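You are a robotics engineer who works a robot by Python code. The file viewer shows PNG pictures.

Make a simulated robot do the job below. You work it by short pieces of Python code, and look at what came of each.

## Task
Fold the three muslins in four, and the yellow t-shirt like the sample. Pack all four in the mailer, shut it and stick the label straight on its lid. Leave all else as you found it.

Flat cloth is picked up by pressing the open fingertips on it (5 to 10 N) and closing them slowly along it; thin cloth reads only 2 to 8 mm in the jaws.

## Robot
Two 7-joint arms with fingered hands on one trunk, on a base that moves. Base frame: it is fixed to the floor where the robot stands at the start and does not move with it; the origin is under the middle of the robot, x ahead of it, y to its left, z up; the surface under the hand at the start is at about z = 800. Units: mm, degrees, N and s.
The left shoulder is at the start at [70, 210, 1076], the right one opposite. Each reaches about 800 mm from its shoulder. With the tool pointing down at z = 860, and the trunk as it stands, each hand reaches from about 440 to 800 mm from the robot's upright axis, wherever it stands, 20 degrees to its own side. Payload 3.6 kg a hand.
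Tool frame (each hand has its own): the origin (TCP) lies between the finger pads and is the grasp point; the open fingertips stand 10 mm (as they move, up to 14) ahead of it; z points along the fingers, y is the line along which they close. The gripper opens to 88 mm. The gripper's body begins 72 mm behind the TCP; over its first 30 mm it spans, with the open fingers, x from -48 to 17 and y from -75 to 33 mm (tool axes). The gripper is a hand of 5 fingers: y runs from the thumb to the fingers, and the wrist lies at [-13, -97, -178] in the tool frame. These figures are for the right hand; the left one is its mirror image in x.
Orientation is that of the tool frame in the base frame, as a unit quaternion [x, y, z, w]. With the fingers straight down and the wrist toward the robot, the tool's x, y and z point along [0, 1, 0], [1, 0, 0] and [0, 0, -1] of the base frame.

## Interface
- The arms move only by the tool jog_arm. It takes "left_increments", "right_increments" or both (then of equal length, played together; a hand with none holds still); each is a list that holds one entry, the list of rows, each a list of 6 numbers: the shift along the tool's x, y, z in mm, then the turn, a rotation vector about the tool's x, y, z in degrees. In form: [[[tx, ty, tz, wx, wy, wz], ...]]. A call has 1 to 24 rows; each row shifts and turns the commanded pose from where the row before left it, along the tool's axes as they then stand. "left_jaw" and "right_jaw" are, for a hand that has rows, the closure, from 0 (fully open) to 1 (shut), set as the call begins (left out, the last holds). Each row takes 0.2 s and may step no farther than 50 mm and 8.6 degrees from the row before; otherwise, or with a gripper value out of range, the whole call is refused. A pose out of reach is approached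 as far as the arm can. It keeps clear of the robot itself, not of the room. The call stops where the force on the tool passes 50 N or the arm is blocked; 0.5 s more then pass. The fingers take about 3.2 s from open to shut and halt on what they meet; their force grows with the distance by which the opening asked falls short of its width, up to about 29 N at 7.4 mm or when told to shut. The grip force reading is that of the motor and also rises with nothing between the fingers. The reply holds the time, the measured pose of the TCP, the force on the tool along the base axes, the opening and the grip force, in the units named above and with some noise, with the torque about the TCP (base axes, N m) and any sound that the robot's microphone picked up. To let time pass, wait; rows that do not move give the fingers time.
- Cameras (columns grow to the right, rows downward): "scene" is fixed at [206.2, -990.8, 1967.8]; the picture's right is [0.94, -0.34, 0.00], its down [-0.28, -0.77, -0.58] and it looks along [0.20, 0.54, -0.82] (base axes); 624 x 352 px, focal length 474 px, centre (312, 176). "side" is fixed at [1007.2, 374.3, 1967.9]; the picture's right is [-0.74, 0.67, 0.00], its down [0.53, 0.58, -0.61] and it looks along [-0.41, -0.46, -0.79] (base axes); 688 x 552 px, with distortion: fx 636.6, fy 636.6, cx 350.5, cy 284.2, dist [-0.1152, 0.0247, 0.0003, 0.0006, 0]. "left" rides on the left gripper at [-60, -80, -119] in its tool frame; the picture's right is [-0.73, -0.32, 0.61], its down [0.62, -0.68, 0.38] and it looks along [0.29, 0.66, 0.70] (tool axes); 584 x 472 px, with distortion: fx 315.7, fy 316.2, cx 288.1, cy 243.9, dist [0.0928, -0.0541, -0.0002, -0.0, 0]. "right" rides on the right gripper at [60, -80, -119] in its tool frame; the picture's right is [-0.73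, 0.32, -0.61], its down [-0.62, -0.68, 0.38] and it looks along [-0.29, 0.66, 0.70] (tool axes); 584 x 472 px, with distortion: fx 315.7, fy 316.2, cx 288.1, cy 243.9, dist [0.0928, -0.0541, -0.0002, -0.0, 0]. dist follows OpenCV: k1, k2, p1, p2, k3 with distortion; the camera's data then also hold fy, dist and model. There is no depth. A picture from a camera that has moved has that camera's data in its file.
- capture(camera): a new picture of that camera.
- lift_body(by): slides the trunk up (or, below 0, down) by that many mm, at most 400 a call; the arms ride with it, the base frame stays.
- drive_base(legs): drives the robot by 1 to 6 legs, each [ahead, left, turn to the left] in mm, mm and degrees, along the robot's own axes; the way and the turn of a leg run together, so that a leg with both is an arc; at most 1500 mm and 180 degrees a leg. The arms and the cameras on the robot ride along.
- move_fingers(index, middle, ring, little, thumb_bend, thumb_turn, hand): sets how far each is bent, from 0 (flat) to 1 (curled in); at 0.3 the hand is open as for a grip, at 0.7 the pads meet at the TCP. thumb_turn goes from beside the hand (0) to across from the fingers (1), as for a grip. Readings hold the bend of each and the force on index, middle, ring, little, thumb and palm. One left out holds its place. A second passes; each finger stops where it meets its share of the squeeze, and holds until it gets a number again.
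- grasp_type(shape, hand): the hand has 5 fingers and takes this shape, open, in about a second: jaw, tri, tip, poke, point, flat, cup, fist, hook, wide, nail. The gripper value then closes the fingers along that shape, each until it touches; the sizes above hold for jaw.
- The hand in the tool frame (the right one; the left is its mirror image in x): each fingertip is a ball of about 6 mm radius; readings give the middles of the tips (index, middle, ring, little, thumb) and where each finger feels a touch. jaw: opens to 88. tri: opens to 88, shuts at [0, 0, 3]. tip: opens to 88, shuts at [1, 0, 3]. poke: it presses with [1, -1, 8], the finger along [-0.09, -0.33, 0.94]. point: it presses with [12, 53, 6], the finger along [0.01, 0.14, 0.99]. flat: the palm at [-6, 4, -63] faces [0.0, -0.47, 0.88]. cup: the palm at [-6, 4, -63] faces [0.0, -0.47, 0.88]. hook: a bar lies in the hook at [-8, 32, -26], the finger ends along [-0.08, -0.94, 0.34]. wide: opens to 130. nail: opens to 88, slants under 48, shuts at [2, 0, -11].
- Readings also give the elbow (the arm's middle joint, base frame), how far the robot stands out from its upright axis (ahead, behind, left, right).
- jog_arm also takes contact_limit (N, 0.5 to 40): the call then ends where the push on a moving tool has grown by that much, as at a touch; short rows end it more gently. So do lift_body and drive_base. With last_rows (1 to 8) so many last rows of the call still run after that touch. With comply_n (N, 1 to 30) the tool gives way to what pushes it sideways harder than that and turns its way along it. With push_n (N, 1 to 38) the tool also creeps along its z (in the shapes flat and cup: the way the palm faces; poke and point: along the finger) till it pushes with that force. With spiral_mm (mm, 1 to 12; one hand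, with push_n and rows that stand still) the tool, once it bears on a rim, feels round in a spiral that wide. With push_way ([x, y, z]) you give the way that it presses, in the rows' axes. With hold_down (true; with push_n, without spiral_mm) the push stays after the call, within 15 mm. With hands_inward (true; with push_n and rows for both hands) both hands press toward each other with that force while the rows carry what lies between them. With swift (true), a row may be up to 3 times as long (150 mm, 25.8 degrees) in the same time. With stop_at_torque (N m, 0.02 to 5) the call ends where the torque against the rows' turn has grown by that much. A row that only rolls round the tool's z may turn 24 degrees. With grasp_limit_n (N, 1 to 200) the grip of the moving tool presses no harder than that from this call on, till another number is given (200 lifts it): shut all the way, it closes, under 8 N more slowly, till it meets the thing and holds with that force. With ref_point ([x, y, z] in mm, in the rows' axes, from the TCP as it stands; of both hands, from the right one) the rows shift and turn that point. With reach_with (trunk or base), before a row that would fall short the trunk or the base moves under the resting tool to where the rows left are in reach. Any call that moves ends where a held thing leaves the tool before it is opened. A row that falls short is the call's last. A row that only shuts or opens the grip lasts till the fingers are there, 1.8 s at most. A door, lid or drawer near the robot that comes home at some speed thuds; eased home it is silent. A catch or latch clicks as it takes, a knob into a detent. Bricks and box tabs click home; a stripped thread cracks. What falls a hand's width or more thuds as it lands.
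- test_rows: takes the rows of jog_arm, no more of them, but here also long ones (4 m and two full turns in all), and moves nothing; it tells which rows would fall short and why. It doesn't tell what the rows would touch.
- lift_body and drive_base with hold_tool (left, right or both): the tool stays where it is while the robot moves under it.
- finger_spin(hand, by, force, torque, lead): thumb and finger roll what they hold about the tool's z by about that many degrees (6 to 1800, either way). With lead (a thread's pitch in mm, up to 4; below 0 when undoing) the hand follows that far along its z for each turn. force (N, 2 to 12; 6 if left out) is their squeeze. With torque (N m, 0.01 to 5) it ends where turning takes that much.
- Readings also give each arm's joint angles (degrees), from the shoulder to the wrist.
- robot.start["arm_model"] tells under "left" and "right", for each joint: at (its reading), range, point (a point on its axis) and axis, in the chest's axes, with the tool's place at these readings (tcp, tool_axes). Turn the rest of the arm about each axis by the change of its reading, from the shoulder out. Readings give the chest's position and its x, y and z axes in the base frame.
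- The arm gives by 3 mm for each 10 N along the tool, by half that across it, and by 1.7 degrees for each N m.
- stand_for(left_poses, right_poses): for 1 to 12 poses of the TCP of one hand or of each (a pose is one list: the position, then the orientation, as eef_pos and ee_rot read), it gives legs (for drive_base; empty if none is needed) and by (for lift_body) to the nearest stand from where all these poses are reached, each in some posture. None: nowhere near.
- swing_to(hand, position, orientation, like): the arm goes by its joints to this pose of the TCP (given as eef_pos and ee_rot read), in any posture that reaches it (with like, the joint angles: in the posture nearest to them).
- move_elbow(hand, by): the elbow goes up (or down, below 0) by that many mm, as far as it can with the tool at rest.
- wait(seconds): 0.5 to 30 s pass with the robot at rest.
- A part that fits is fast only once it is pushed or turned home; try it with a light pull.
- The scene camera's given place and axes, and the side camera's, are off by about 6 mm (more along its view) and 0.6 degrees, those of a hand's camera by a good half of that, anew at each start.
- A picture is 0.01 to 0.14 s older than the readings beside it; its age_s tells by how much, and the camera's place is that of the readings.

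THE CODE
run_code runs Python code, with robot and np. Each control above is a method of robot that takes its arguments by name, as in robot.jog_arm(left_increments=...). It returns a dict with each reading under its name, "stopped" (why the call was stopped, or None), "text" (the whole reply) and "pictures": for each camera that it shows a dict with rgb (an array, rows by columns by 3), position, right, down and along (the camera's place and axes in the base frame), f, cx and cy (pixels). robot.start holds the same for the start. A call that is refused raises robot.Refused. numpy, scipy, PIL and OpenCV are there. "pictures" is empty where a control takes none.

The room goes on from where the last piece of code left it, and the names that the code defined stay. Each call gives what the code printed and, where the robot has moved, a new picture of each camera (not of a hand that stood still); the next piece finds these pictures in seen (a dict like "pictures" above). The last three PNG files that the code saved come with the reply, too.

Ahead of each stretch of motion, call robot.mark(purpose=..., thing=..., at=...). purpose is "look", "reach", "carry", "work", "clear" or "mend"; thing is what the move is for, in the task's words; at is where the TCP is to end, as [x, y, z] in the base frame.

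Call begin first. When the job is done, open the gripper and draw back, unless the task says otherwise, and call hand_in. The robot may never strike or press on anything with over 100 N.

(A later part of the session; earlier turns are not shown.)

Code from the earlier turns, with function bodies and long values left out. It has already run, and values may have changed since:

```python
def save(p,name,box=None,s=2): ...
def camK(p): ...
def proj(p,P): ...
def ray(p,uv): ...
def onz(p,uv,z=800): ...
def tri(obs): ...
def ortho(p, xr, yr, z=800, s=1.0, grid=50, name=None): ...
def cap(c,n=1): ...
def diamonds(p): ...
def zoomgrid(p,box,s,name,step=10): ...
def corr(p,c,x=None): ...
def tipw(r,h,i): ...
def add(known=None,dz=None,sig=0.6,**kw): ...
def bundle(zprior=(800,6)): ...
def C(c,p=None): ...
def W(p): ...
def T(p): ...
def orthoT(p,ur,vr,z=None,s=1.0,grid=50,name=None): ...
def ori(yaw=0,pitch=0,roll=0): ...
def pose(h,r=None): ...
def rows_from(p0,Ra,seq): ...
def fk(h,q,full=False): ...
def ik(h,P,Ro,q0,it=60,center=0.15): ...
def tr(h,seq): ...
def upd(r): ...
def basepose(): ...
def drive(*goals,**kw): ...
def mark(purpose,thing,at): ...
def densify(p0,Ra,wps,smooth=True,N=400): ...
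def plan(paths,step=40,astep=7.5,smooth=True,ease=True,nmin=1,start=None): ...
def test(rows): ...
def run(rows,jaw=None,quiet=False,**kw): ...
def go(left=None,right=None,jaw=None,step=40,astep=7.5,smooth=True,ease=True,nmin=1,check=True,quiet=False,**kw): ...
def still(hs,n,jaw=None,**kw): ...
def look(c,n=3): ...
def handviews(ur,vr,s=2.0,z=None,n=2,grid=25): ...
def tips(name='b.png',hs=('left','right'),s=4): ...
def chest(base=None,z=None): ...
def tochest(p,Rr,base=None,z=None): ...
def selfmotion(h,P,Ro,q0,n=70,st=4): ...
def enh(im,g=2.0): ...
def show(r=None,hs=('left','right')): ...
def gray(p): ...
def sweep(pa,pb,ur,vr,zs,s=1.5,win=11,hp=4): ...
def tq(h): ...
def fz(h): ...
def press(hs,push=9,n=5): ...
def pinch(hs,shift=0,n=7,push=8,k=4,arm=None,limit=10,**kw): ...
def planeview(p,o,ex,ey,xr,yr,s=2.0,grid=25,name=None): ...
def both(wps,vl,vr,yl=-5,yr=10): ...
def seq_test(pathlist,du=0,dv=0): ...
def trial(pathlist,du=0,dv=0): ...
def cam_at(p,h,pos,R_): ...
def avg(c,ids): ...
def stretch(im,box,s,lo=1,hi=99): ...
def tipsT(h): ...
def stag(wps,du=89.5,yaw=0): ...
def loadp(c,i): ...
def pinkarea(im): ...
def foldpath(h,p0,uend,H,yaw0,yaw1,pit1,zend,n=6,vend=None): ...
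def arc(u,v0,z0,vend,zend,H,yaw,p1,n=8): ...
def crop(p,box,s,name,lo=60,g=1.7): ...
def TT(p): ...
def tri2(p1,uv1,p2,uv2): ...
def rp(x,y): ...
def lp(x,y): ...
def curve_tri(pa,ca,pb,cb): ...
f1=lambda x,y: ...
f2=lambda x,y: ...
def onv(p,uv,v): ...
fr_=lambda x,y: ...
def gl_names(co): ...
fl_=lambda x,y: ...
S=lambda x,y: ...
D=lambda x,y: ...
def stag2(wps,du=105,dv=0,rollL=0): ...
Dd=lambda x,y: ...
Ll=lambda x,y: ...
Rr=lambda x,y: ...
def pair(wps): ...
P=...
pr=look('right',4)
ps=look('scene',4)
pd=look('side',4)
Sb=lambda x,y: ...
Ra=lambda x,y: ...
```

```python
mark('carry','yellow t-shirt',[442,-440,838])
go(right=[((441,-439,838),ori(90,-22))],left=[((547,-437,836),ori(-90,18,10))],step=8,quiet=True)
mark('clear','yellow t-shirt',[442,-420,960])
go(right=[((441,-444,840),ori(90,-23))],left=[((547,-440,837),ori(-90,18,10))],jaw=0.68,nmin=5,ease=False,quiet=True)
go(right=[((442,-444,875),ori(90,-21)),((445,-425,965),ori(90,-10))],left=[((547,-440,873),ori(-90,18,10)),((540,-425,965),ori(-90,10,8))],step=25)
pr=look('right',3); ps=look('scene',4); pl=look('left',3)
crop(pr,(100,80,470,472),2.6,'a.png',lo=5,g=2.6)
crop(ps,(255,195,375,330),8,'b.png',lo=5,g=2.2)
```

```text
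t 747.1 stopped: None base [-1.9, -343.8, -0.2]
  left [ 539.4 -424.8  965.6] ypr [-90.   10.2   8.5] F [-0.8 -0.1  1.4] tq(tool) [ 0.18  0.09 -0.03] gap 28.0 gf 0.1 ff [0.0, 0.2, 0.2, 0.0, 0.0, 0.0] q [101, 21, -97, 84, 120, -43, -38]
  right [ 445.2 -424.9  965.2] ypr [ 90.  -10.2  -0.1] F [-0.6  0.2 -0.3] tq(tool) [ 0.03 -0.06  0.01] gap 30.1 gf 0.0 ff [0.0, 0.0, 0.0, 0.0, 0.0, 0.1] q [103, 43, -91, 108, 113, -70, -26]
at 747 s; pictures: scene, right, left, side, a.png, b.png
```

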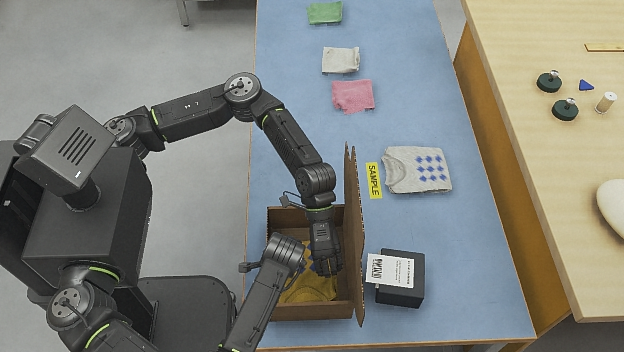

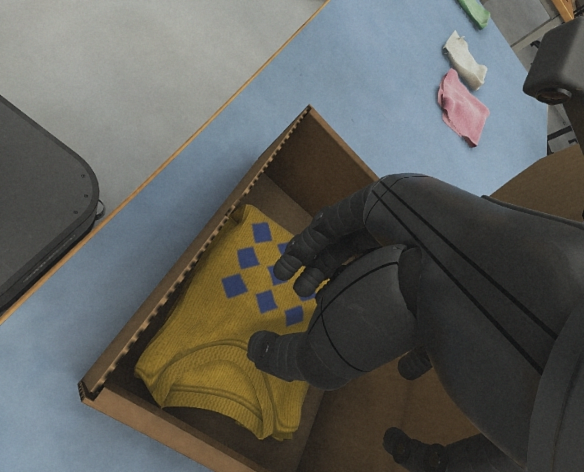

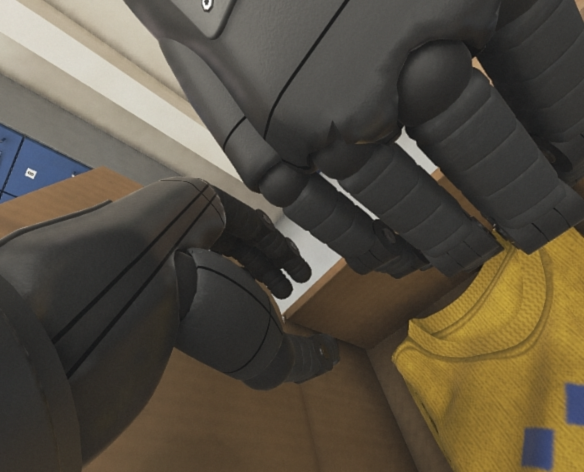

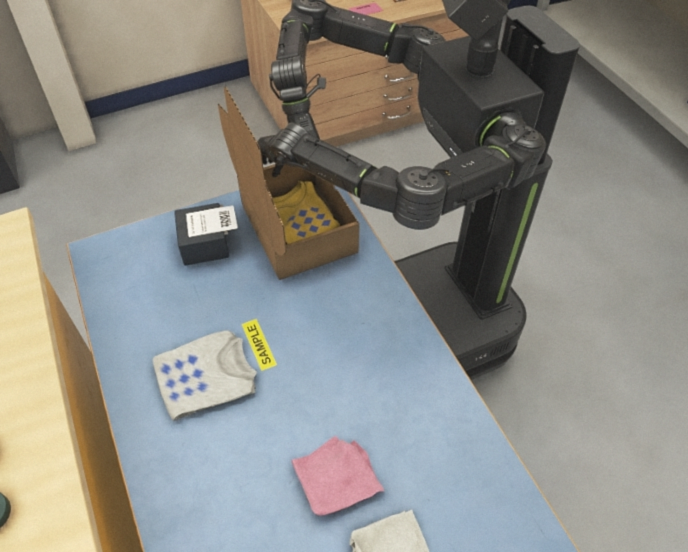

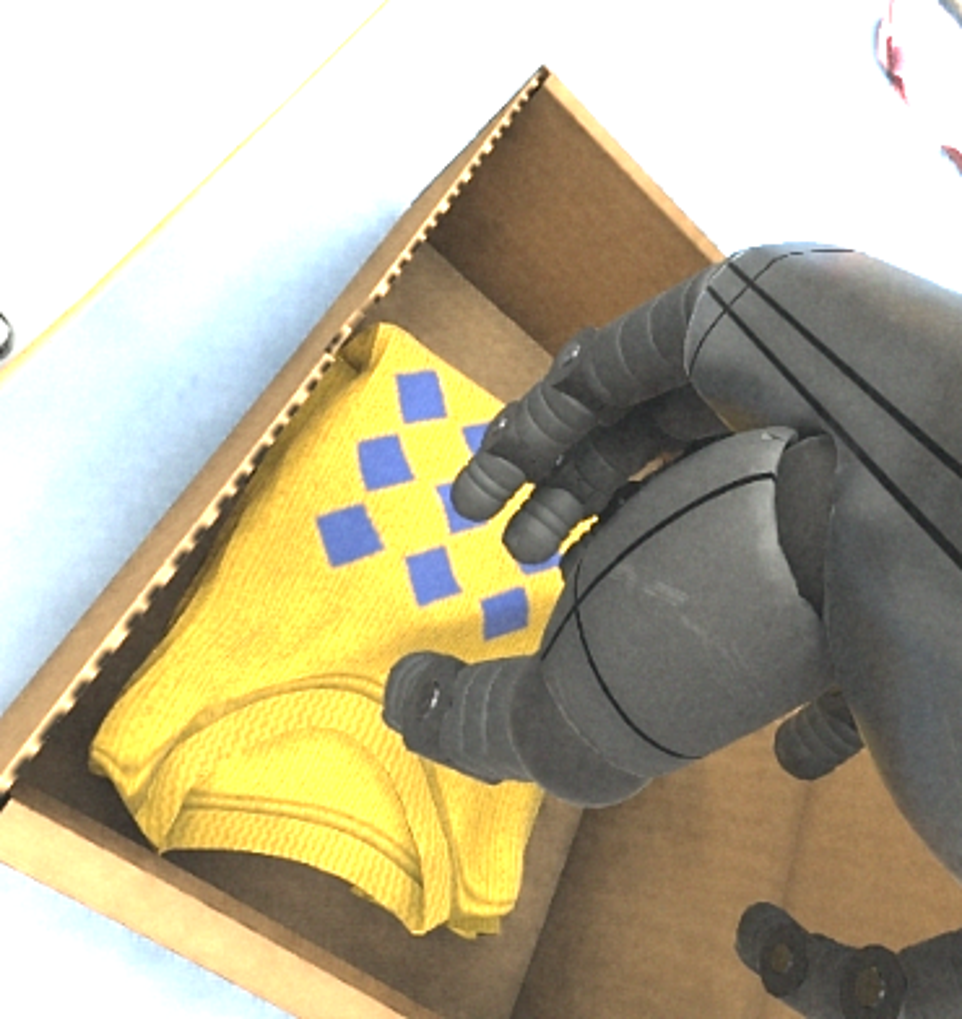

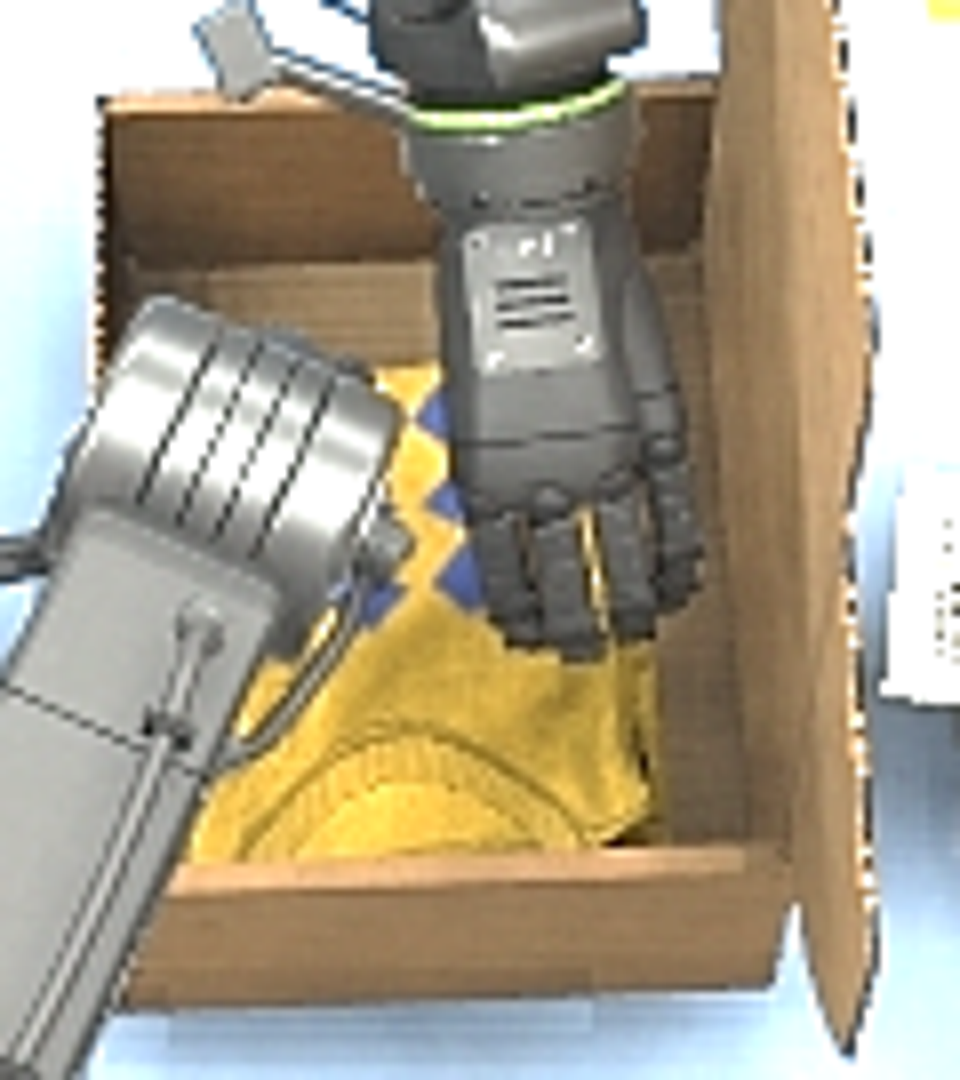

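```python
mark('reach','pink muslin',[630,322,850])
drive((0,20,0),(95,300,0))
P=stag2([(590,300,905,-3),(630,322,850,0)],du=92,dv=0)
go(**P,jaw=0.6,step=35)
handviews((590,780),(230,400),s=3.4,z=812)
orthoT(look('scene',3),(560,800),(140,400),z=810,s=3,grid=25,name='b.png')
crop(look('scene',3),(255,195,375,330),7,'c.png',lo=5,g=2.0)
```

```text
t 751.4 stopped: None base [91.7, 306.9, 0.2]
  left [634.7 228.8 965.1] ypr [-89.6  10.3   8.3] F [-0.9 -0.2  1.1] tq(tool) [ 0.14  0.09 -0.05] gap 28.0 gf 0.1 ff [0.0, 0.0, 0.1, 0.0, 0.0, 0.0] q [101, 21, -97, 84, 120, -43, -38]
  right [540.5 227.8 965.5] ypr [ 90.4 -10.3  -0.1] F [-1.4  0.4  0.2] tq(tool) [ 0.07 -0.16  0.07] gap 30.1 gf 0.1 ff [0.1, 0.0, 0.1, 0.1, 0.1, 0.0] q [103, 43, -91, 108, 113, -70, -26]
t 753.4 stopped: None base [91.7, 306.9, 0.2]
  left [722.  322.1 850. ] ypr [-90.1  -0.1   0.1] F [-0.3  0.4  0. ] tq(tool) [-0.04  0.02 -0.03] gap 33.9 gf 0.0 ff [0.1, 0.0, 0.0, 0.0, 0.1, 0.0] q [88, 11, -96, 43, 127, -66, -67]
  right [629.7 322.  850. ] ypr [89.9 -0.   0.1] F [-1.2  0.5 -0.2] tq(tool) [ 0.05 -0.14  0.04] gap 35.3 gf 0.0 ff [0.0, 0.0, 0.1, 0.0, 0.0, 0.1] q [85, 24, -92, 81, 110, -56, -41]
at 753 s; pictures: scene, right, left, side, a.png, b.png, c.png
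```

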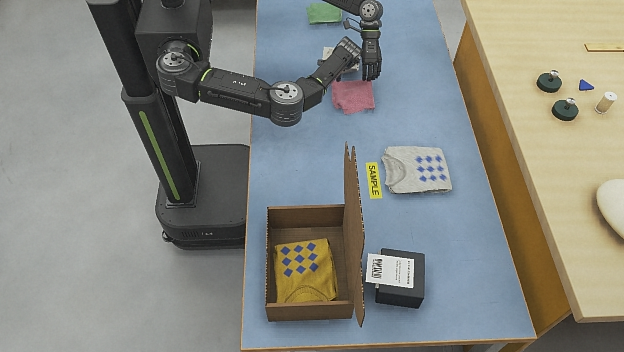

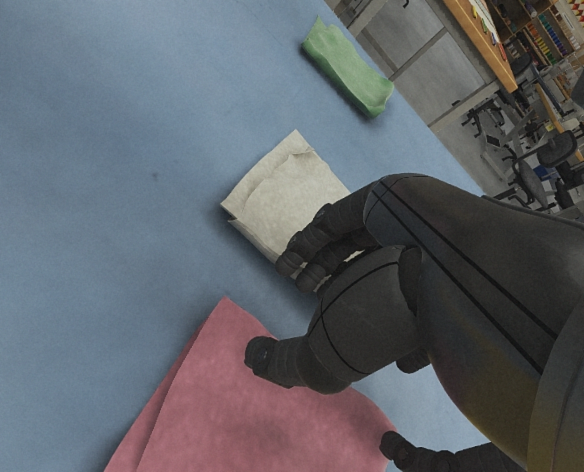

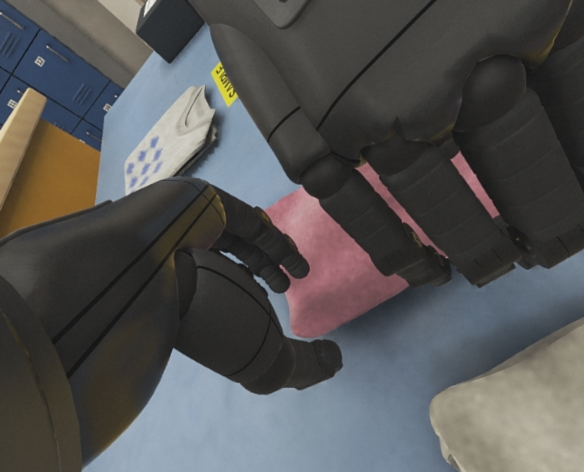

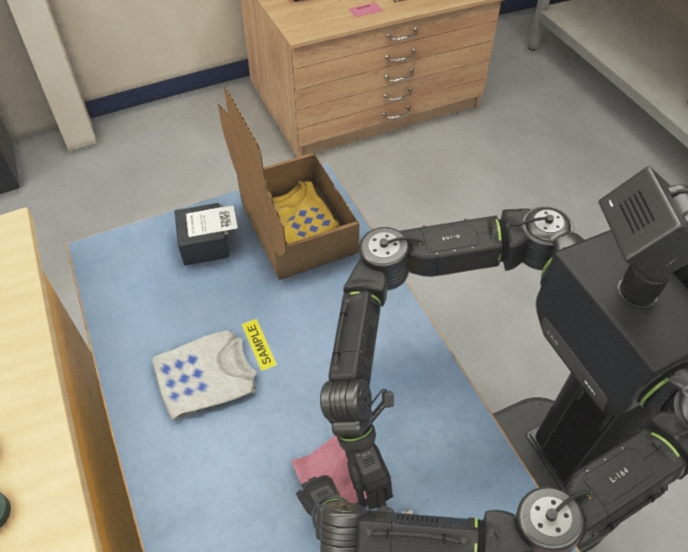

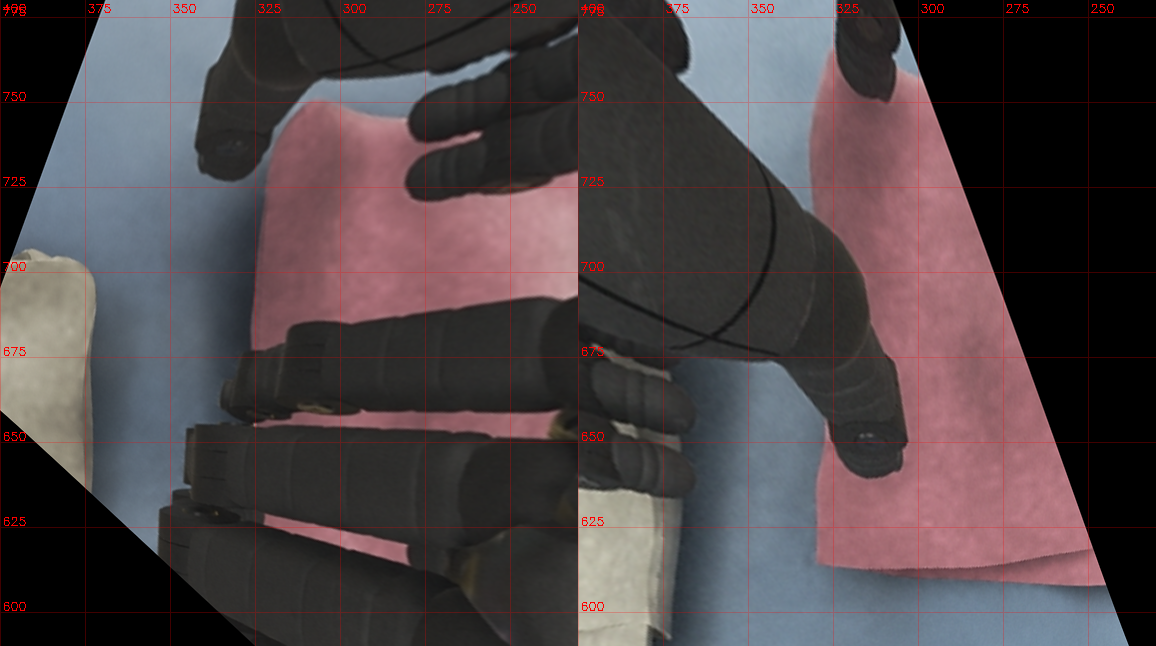

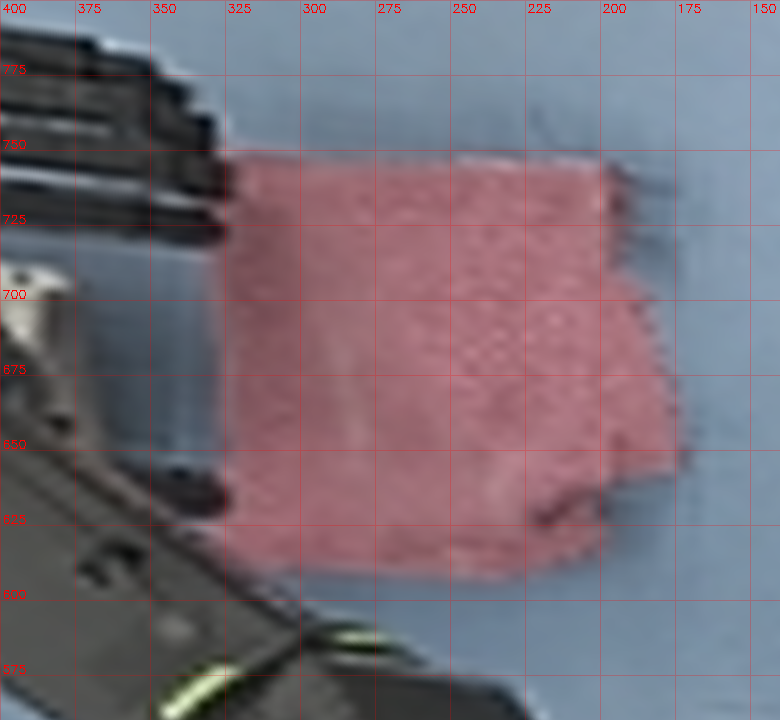

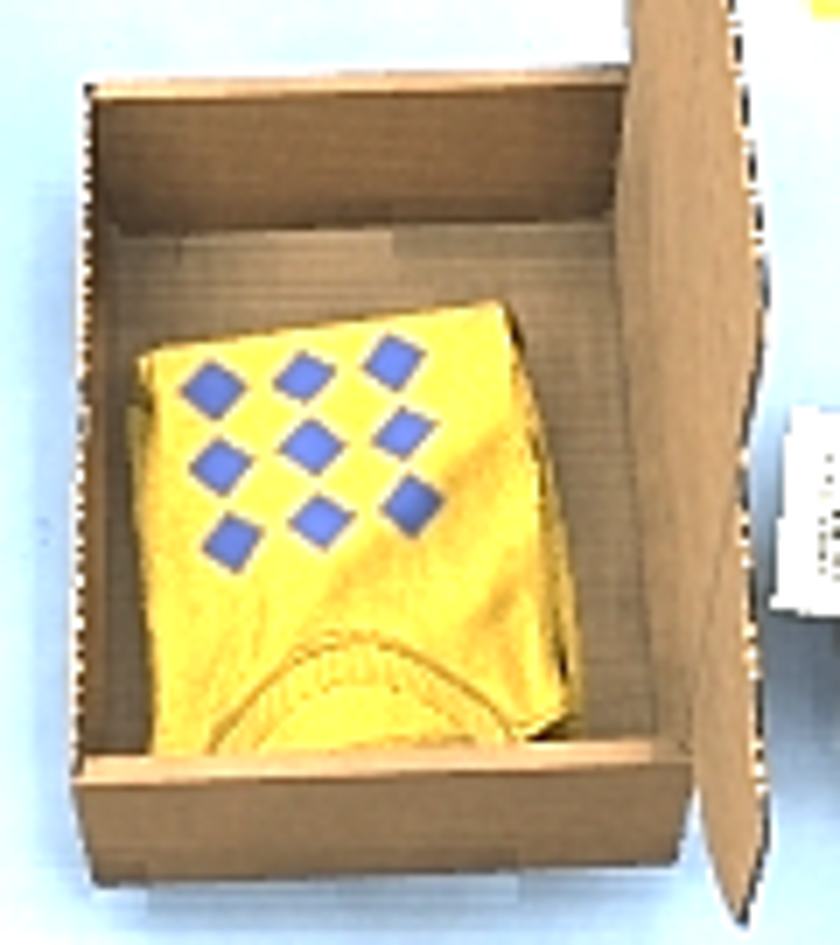

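```python
mark('reach','pink muslin',[632,323,812])
go(**stag2([(632,324,818,0)],du=91,dv=-1),step=14,quiet=True)
a=press(['left','right'],8)
r=pinch(['left','right'],{'right':-17,'left':17},n=9,push=8,k=6,limit=13,arm=a)
mark('carry','pink muslin',[632,298,860])
go(**stag2([(632,298,860,0)],du=91,dv=-1),step=13)
tips('b.png')
save(look('scene',3),'c.png',(315,55,400,130),10)
```

```text
t 756.9 stopped: None base [91.7, 306.9, 0.2]
  left [722.  322.1 811.3] ypr [-90.    0.4  -0.1] F [ 0.2 -0.2  7.8] tq(tool) [-0.21  0.06 -0.07] gap 35.0 gf 0.0 ff [0.0, 0.0, 0.0, 0.0, 0.0, 0.0] q [83, 9, -95, 38, 126, -65, -71]
  right [632.  324.6 811.6] ypr [90.2 -0.2 -0.5] F [-1.5  0.7 10.4] tq(tool) [ 0.34 -0.15  0.07] gap 35.3 gf 0.0 ff [0.0, 0.0, 0.0, 0.0, 0.0, 0.0] q [81, 23, -92, 78, 108, -54, -44]
left push 7.4 arm toward fingers 37.2 half span 23.5
right push 10.5 arm toward fingers -23.5 half span 23.6
t 759.2 stopped: None base [91.6, 306.8, 0.1]
  left [721.7 305.5 811.4] ypr [-90.    0.6  -0.1] F [-1.9 -0.1  6.3] tq(tool) [-0.06  0.02 -0.03] gap 0.0 gf 12.6 ff [0.0, 0.0, 0.0, 0.1, 0.0, 0.1] q [82, 6, -94, 36, 125, -65, -71]
  right [631.8 307.3 812.3] ypr [90.2 -0.5 -0.2] F [-0.6  1.5  7.9] tq(tool) [ 0.19  0.   -0.03] gap 0.0 gf 12.7 ff [0.1, 0.1, 0.1, 0.0, 0.0, 0.0] q [81, 25, -92, 79, 108, -55, -45]
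t 760.9 stopped: None base [91.7, 306.9, 0.2]
  left [723.3 297.  856.5] ypr [-90.   -0.2  -0.1] F [-2.   0.1  0.5] tq(tool) [ 0.01  0.1  -0.05] gap 0.0 gf 13.8 ff [0.0, 0.0, 0.1, 0.1, 0.0, 0.1] q [87, 6, -93, 39, 124, -68, -66]
  right [632.4 298.2 856.5] ypr [90.3  0.1 -0.1] F [-0.5  0.9 -0.7] tq(tool) [ 0.05 -0.16  0.08] gap 0.0 gf 13.6 ff [0.1, 0.1, 0.0, 0.0, 0.0, 0.0] q [84, 28, -89, 82, 109, -59, -43]
at 762 s; pictures: scene, right, left, side, b.png, c.png
```

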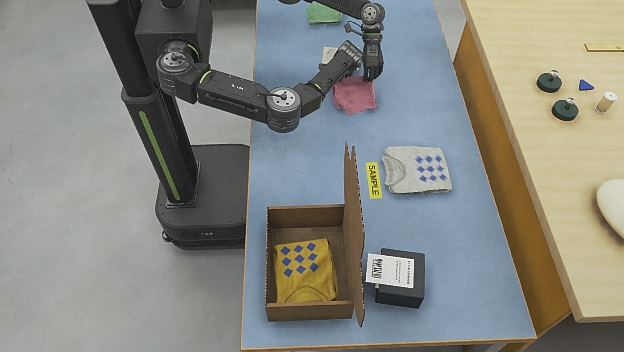

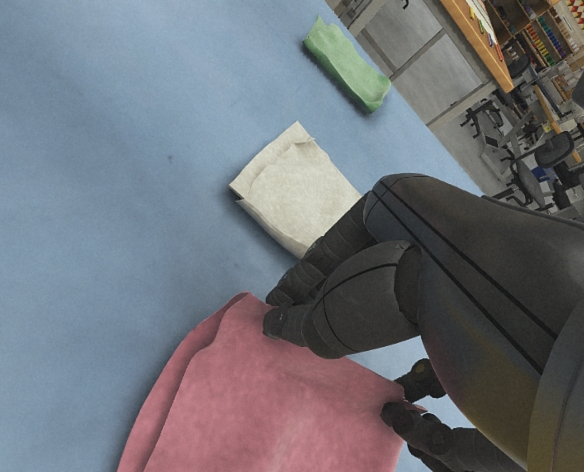

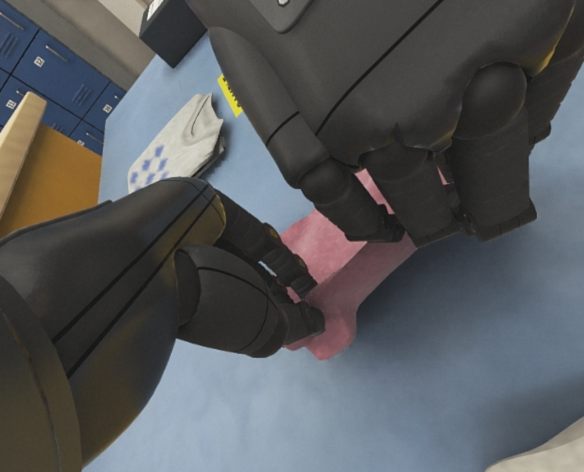

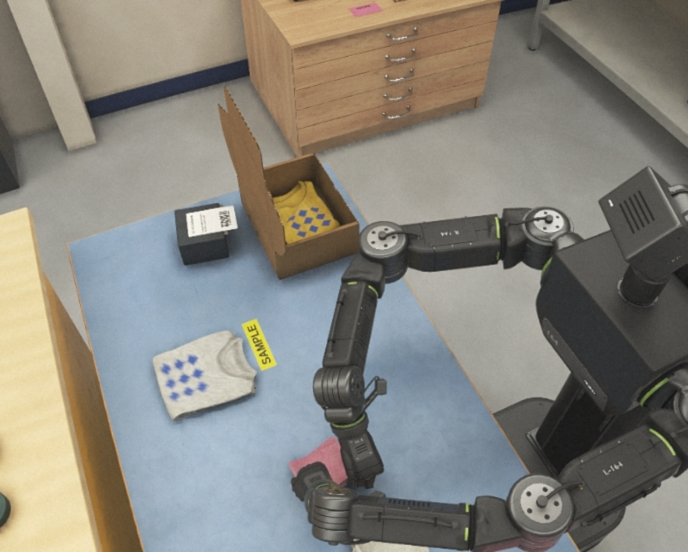

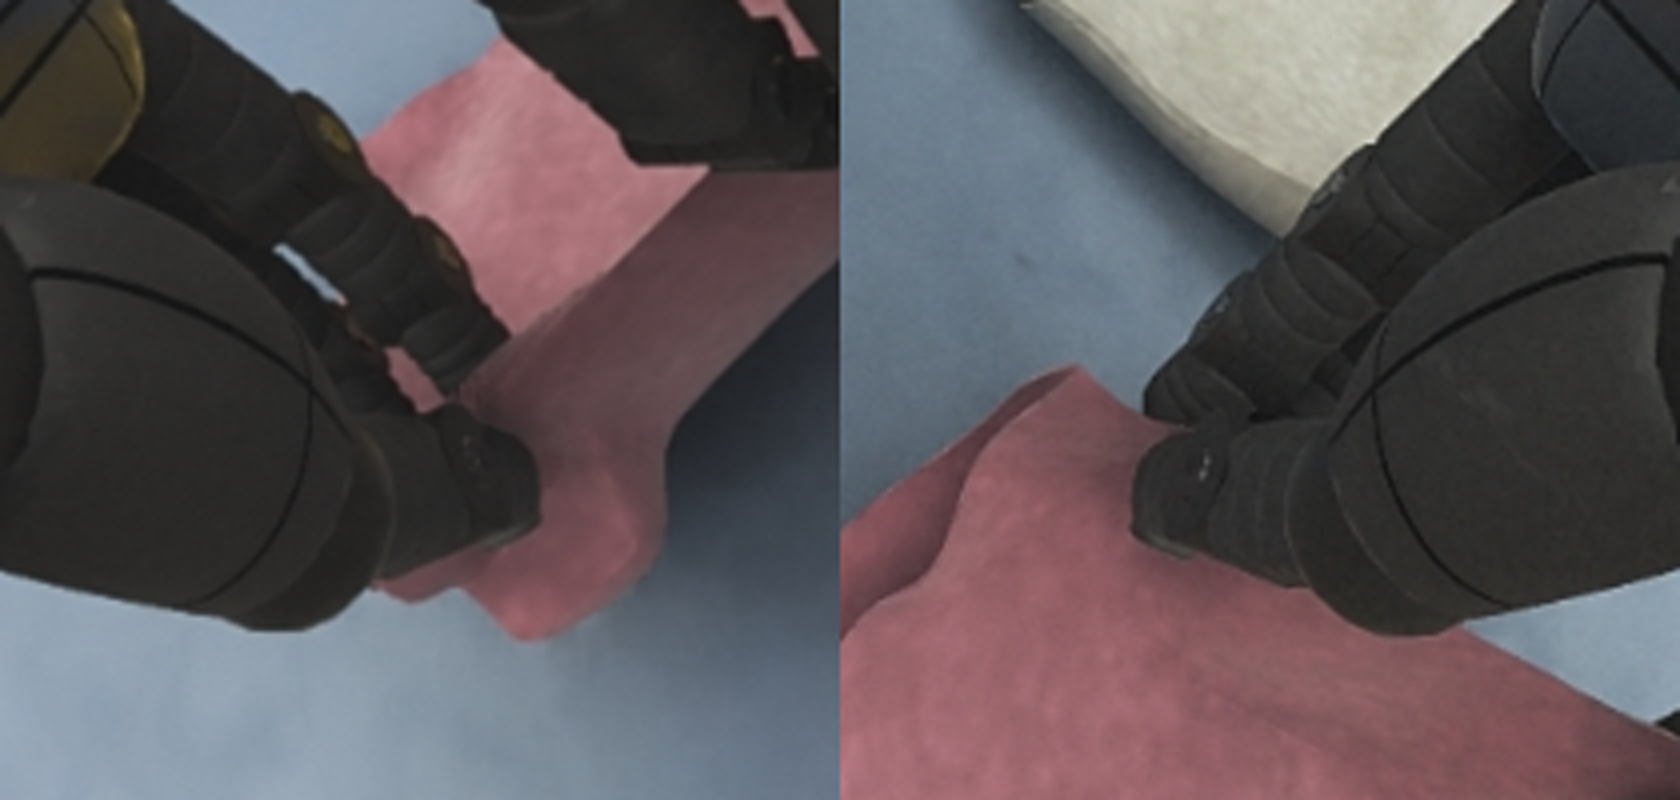

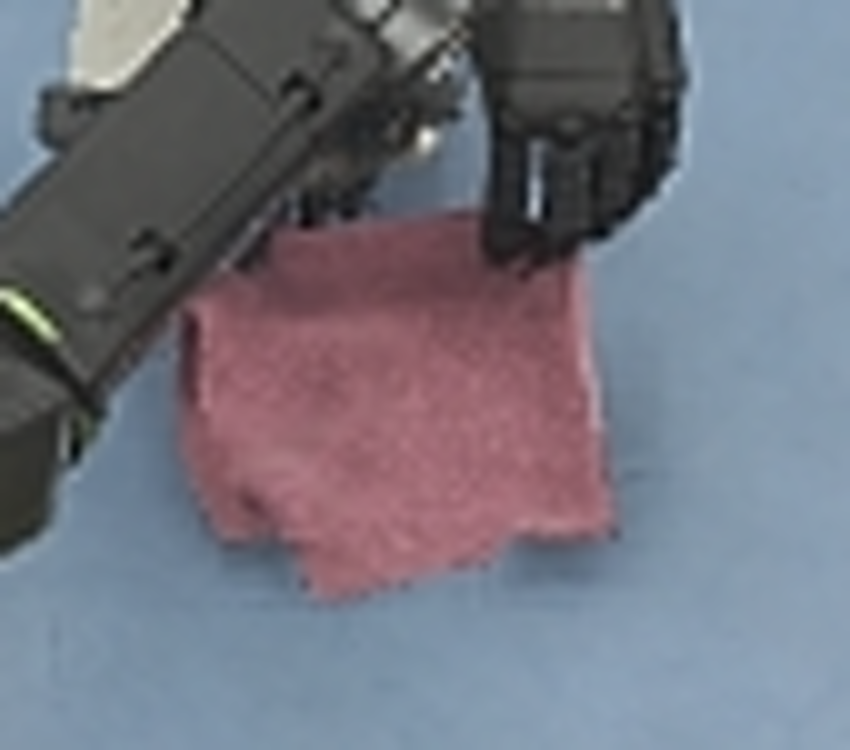

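```python
mark('carry','pink muslin',[455,-480,1085])
go(**stag2([(625,265,925,0),(590,225,1000,0),(543,190,1085,0,8)],du=91,dv=-1),step=30,quiet=True)
pr=look('right',1); save(look('scene',2),'c.png',(280,40,400,150),7)
drive((0,0,0),(0,-362,0))
robot.wait(seconds=0.6)
pr=look('right',2); pl=look('left',2); pd=look('side',3); ps=look('scene',3)
crop(pd,(235,80,375,250),6,'a.png',lo=10,g=1.6)
crop(ps,(255,195,375,345),7,'b.png',lo=5,g=1.8)
```

```text
t 771.2 stopped: None base [1.5, -359.1, -0.2]
  left [ 540.1 -483.7 1084.4] ypr [-90.1   0.1   8.1] F [-1.6 -0.6  0.7] tq(tool) [ 0.13  0.   -0.  ] gap 0.0 gf 13.5 ff [0.0, 0.1, 0.0, 0.0, 0.0, 0.1] q [113, 5, -91, 63, 123, -66, -35]
  right [ 449.2 -483.3 1084.5] ypr [89.4  0.2  0. ] F [ 0.8  0.5 -0.3] tq(tool) [ 0.02 -0.05  0.02] gap 0.0 gf 13.1 ff [0.1, 0.0, 0.0, 0.1, 0.1, 0.0] q [116, 49, -90, 100, 132, -75, -35]
at 773 s; pictures: scene, right, left, side, c.png, a.png, b.png
```

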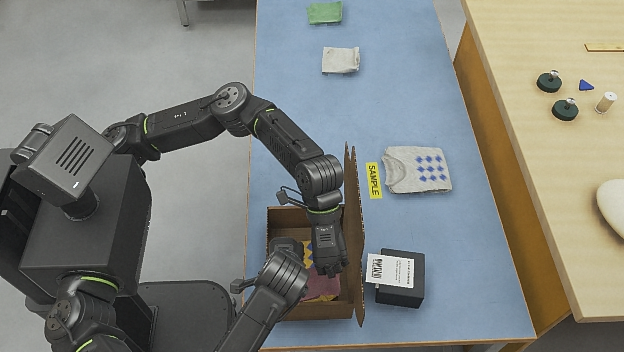

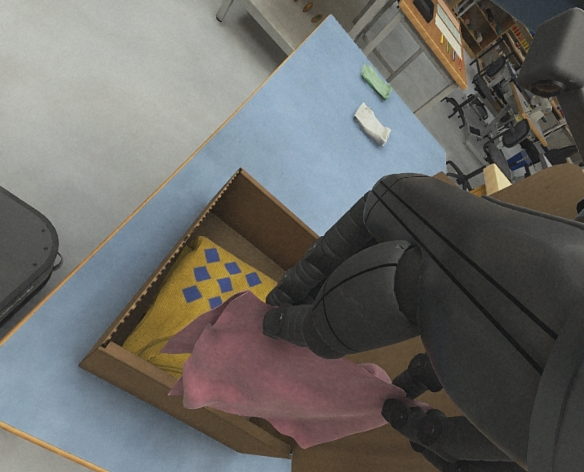

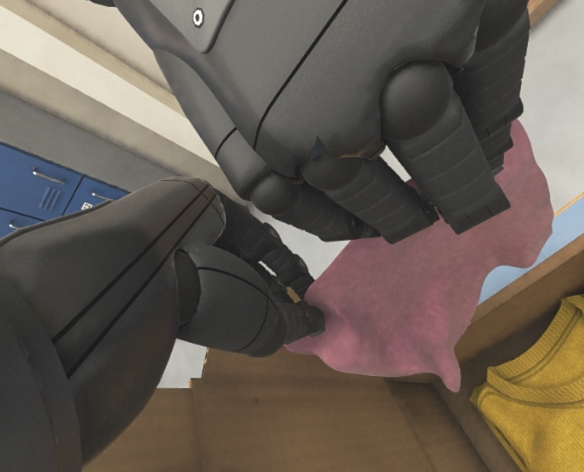

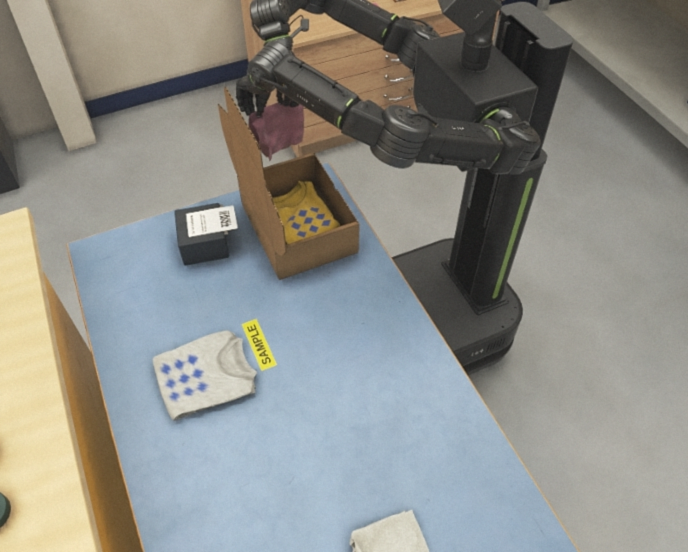

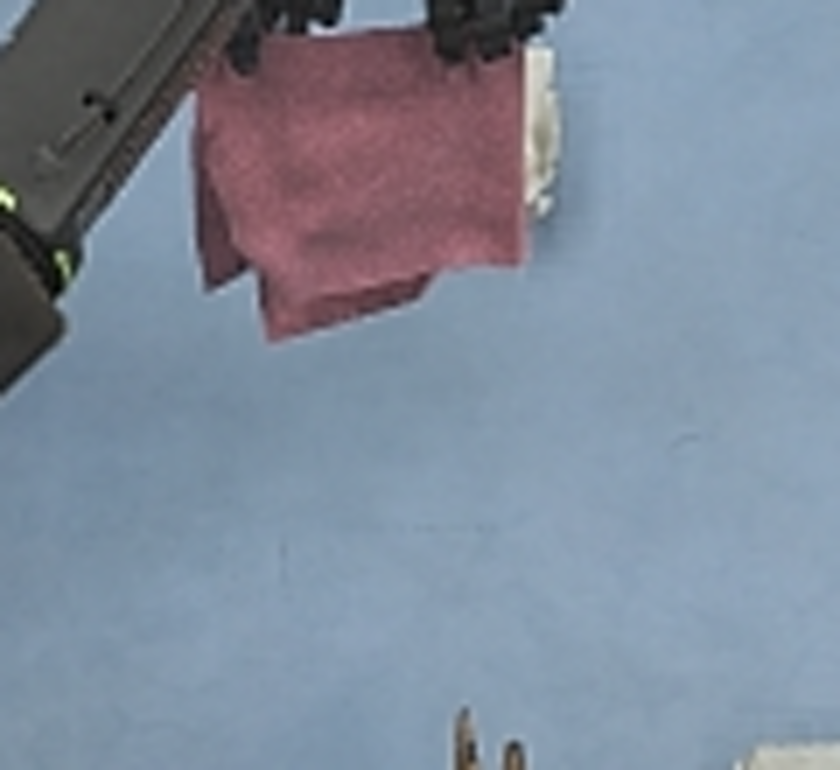

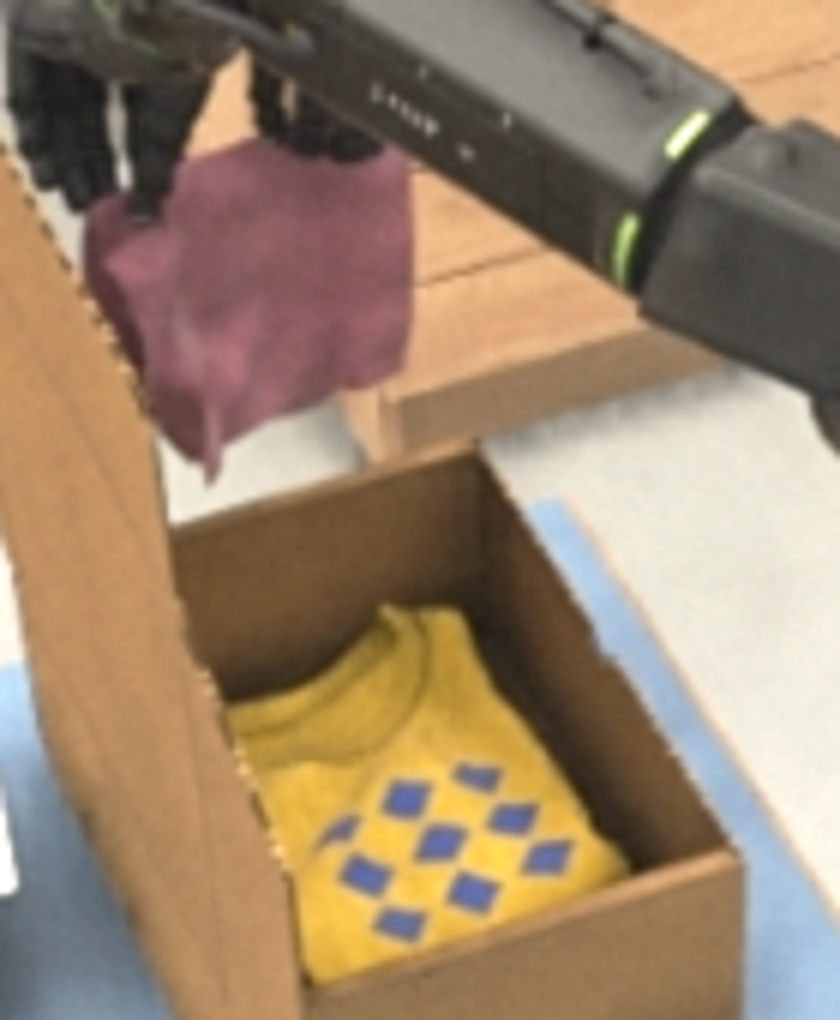

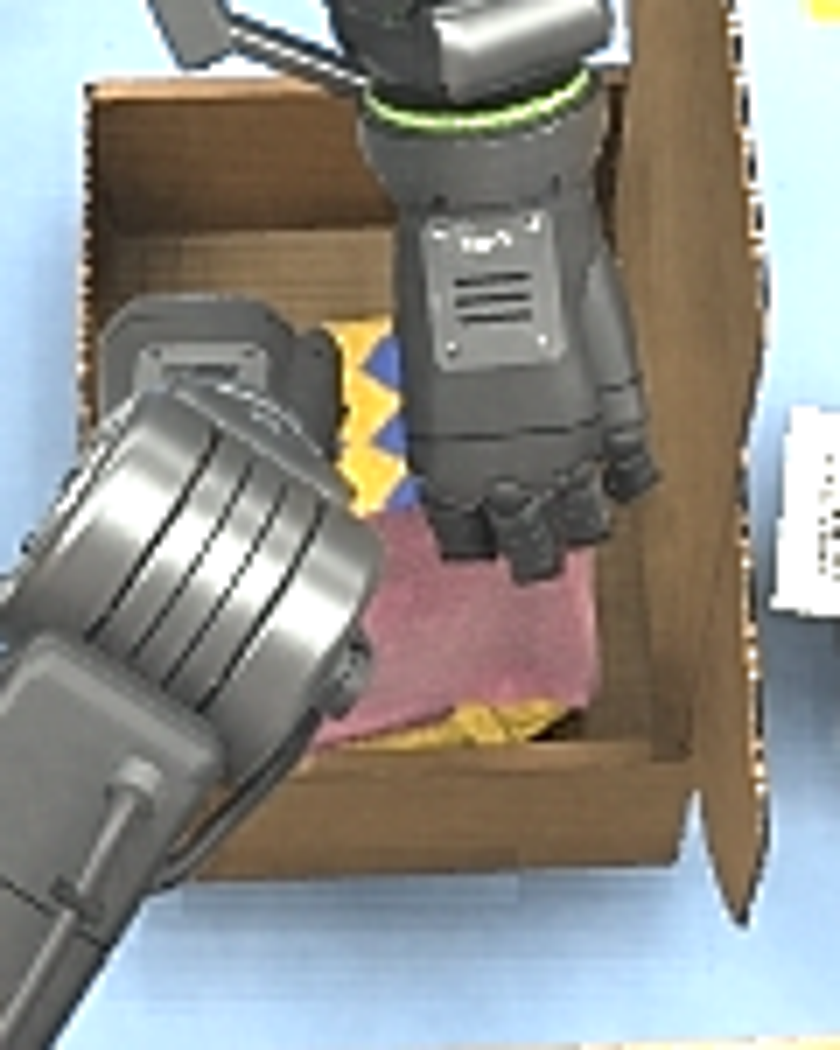

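```python
print(tri2(pd,(270,160.4),pl,(455,391)))
crop(pl,(270,110,584,420),3.4,'a.png',lo=10,g=1.8)
crop(pr,(140,270,450,472),3.6,'b.png',lo=10,g=1.8)
def pair2(wps):
    R=[];L=[]
    for u,v,z,pR,pL,du,dv,rl in wps:
        R.append(((u,v,z),ori(90,pR,0))); L.append(((u+du,v+dv,z),ori(-90,-pL,rl)))
    return {'left':L,'right':R}
P=pair2([(456,-486,1030,-5,-5,91,-1,8),(458,-470,988,-8,-8,91,-1,8),(458,-440,955,-8,-6,91,-1,8),(458,-400,922,-8,-3,91,-1,8),(458,-362,886,-8,2,91,-1,8),(458,-332,858,-8,5,91,-1,8)])
trial([P])
```

```text
(array([ 536. , -443.1,  969.3]), 0.7)
every row is in reach
left fingertips at the last pose, as now bent (base frame): [[416.0, -489.0, 854.0], [431.0, -490.0, 856.0], [444.0, -492.0, 860.0], [453.0, -497.0, 873.0], [425.0, -478.0, 856.0]]
right fingertips at the last pose, as now bent (base frame): [[335.0, -452.0, 854.0], [348.0, -457.0, 854.0], [358.0, -463.0, 857.0], [371.0, -465.0, 868.0], [336.0, -463.0, 856.0]]
at 777 s; pictures: scene, side, a.png, b.png
```

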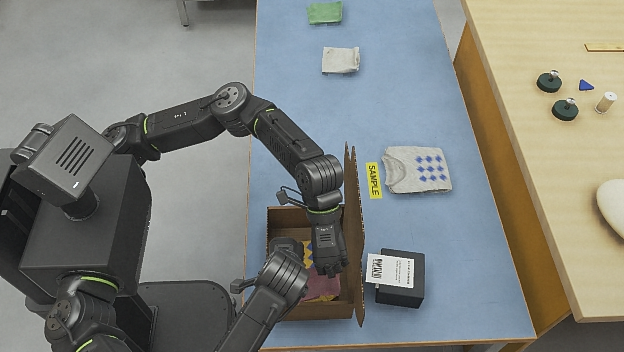

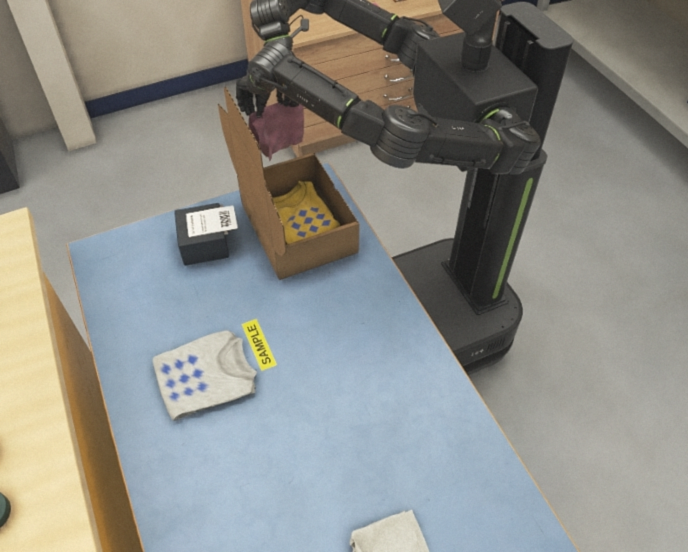

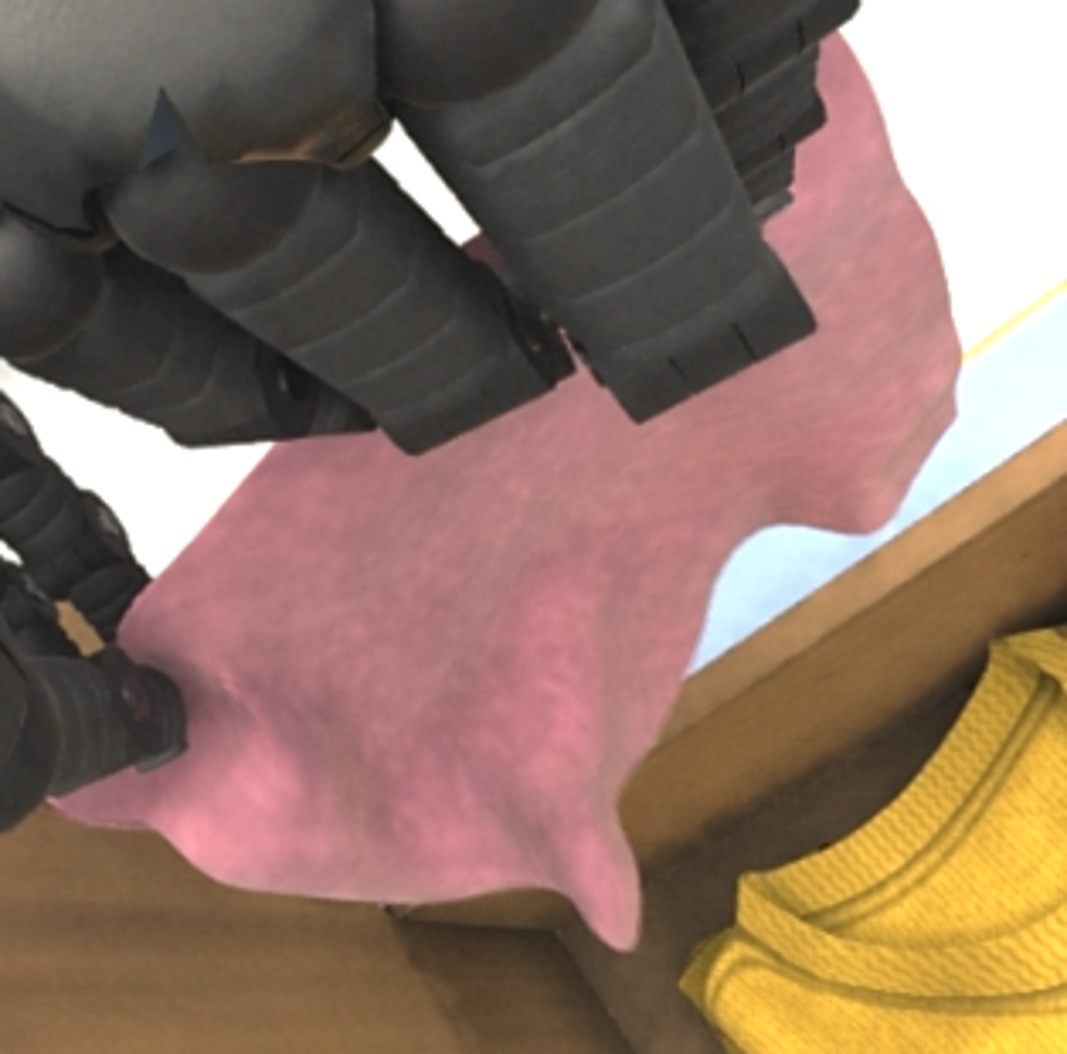

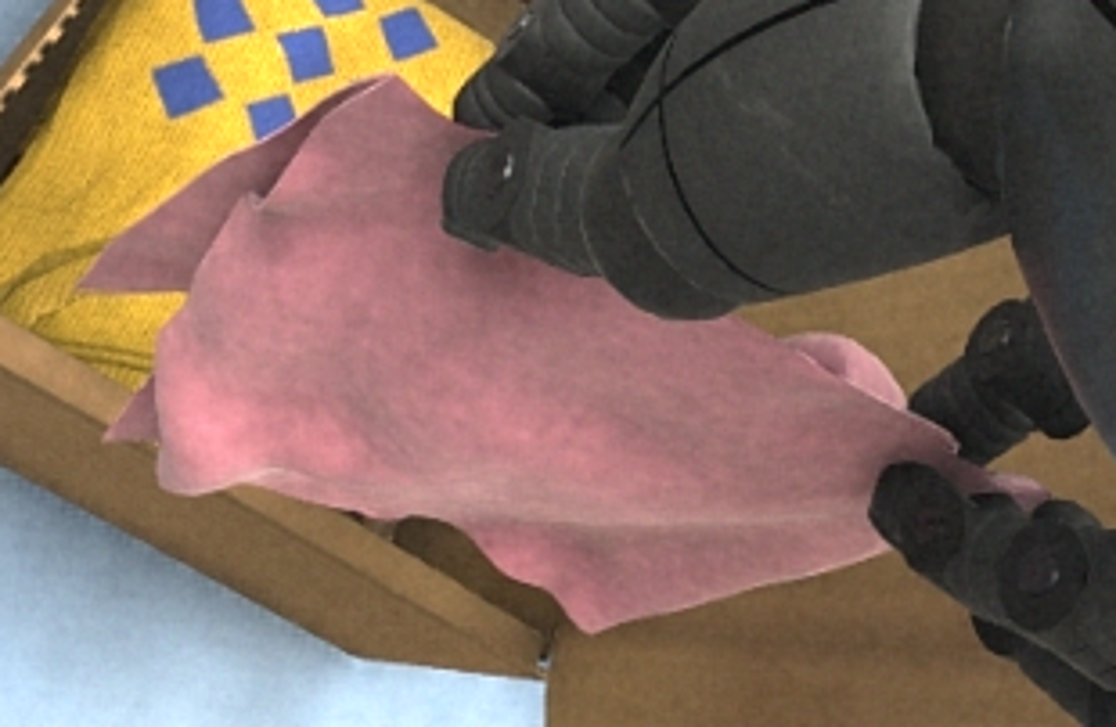

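```python
mark('carry','pink muslin',[460,-412,857])
P=pair2([(456,-330,1075,0,0,91,-1,8),(459,-268,1030,0,0,91,-1,8)])
Q=pair2([(460,-276,985,2,4,91,-1,8),(460,-309,955,0,4,91,-1,8),(460,-349,922,-3,4,91,-1,8),(460,-385,886,-7,3,91,-1,8),(460,-412,857,-10,2,91,-1,8)])
go(**P,step=40,quiet=True)
go(**Q,step=32,ease=False)
pr=look('right',3); ps=look('scene',4); pd=look('side',3)
crop(pr,(100,80,470,472),2.6,'a.png',lo=5,g=2.4)
crop(ps,(255,195,375,330),7,'b.png',lo=5,g=2.0)
crop(pd,(255,150,375,285),7,'c.png',lo=5,g=1.8)
```

```text
t 782.7 stopped: None base [1.5, -359.1, -0.2]
  left [ 550.6 -413.8  856.2] ypr [-90.   -2.3   7.8] F [-2.7 -0.7  1.2] tq(tool) [ 0.17  0.09 -0.06] gap 0.0 gf 13.4 ff [0.0, 0.0, 0.1, 0.0, 0.0, 0.0] q [93, 18, -101, 80, 108, -47, -38]
  right [ 459.1 -412.6  857. ] ypr [90.1 -9.7  0.1] F [0.6 1.2 0.4] tq(tool) [ 0.17 -0.16  0.02] gap 0.0 gf 12.5 ff [0.0, 0.1, 0.1, 0.0, 0.1, 0.0] q [102, 35, -110, 105, 109, -50, -29]
at 784 s; pictures: scene, right, left, side, a.png, b.png, c.png
```

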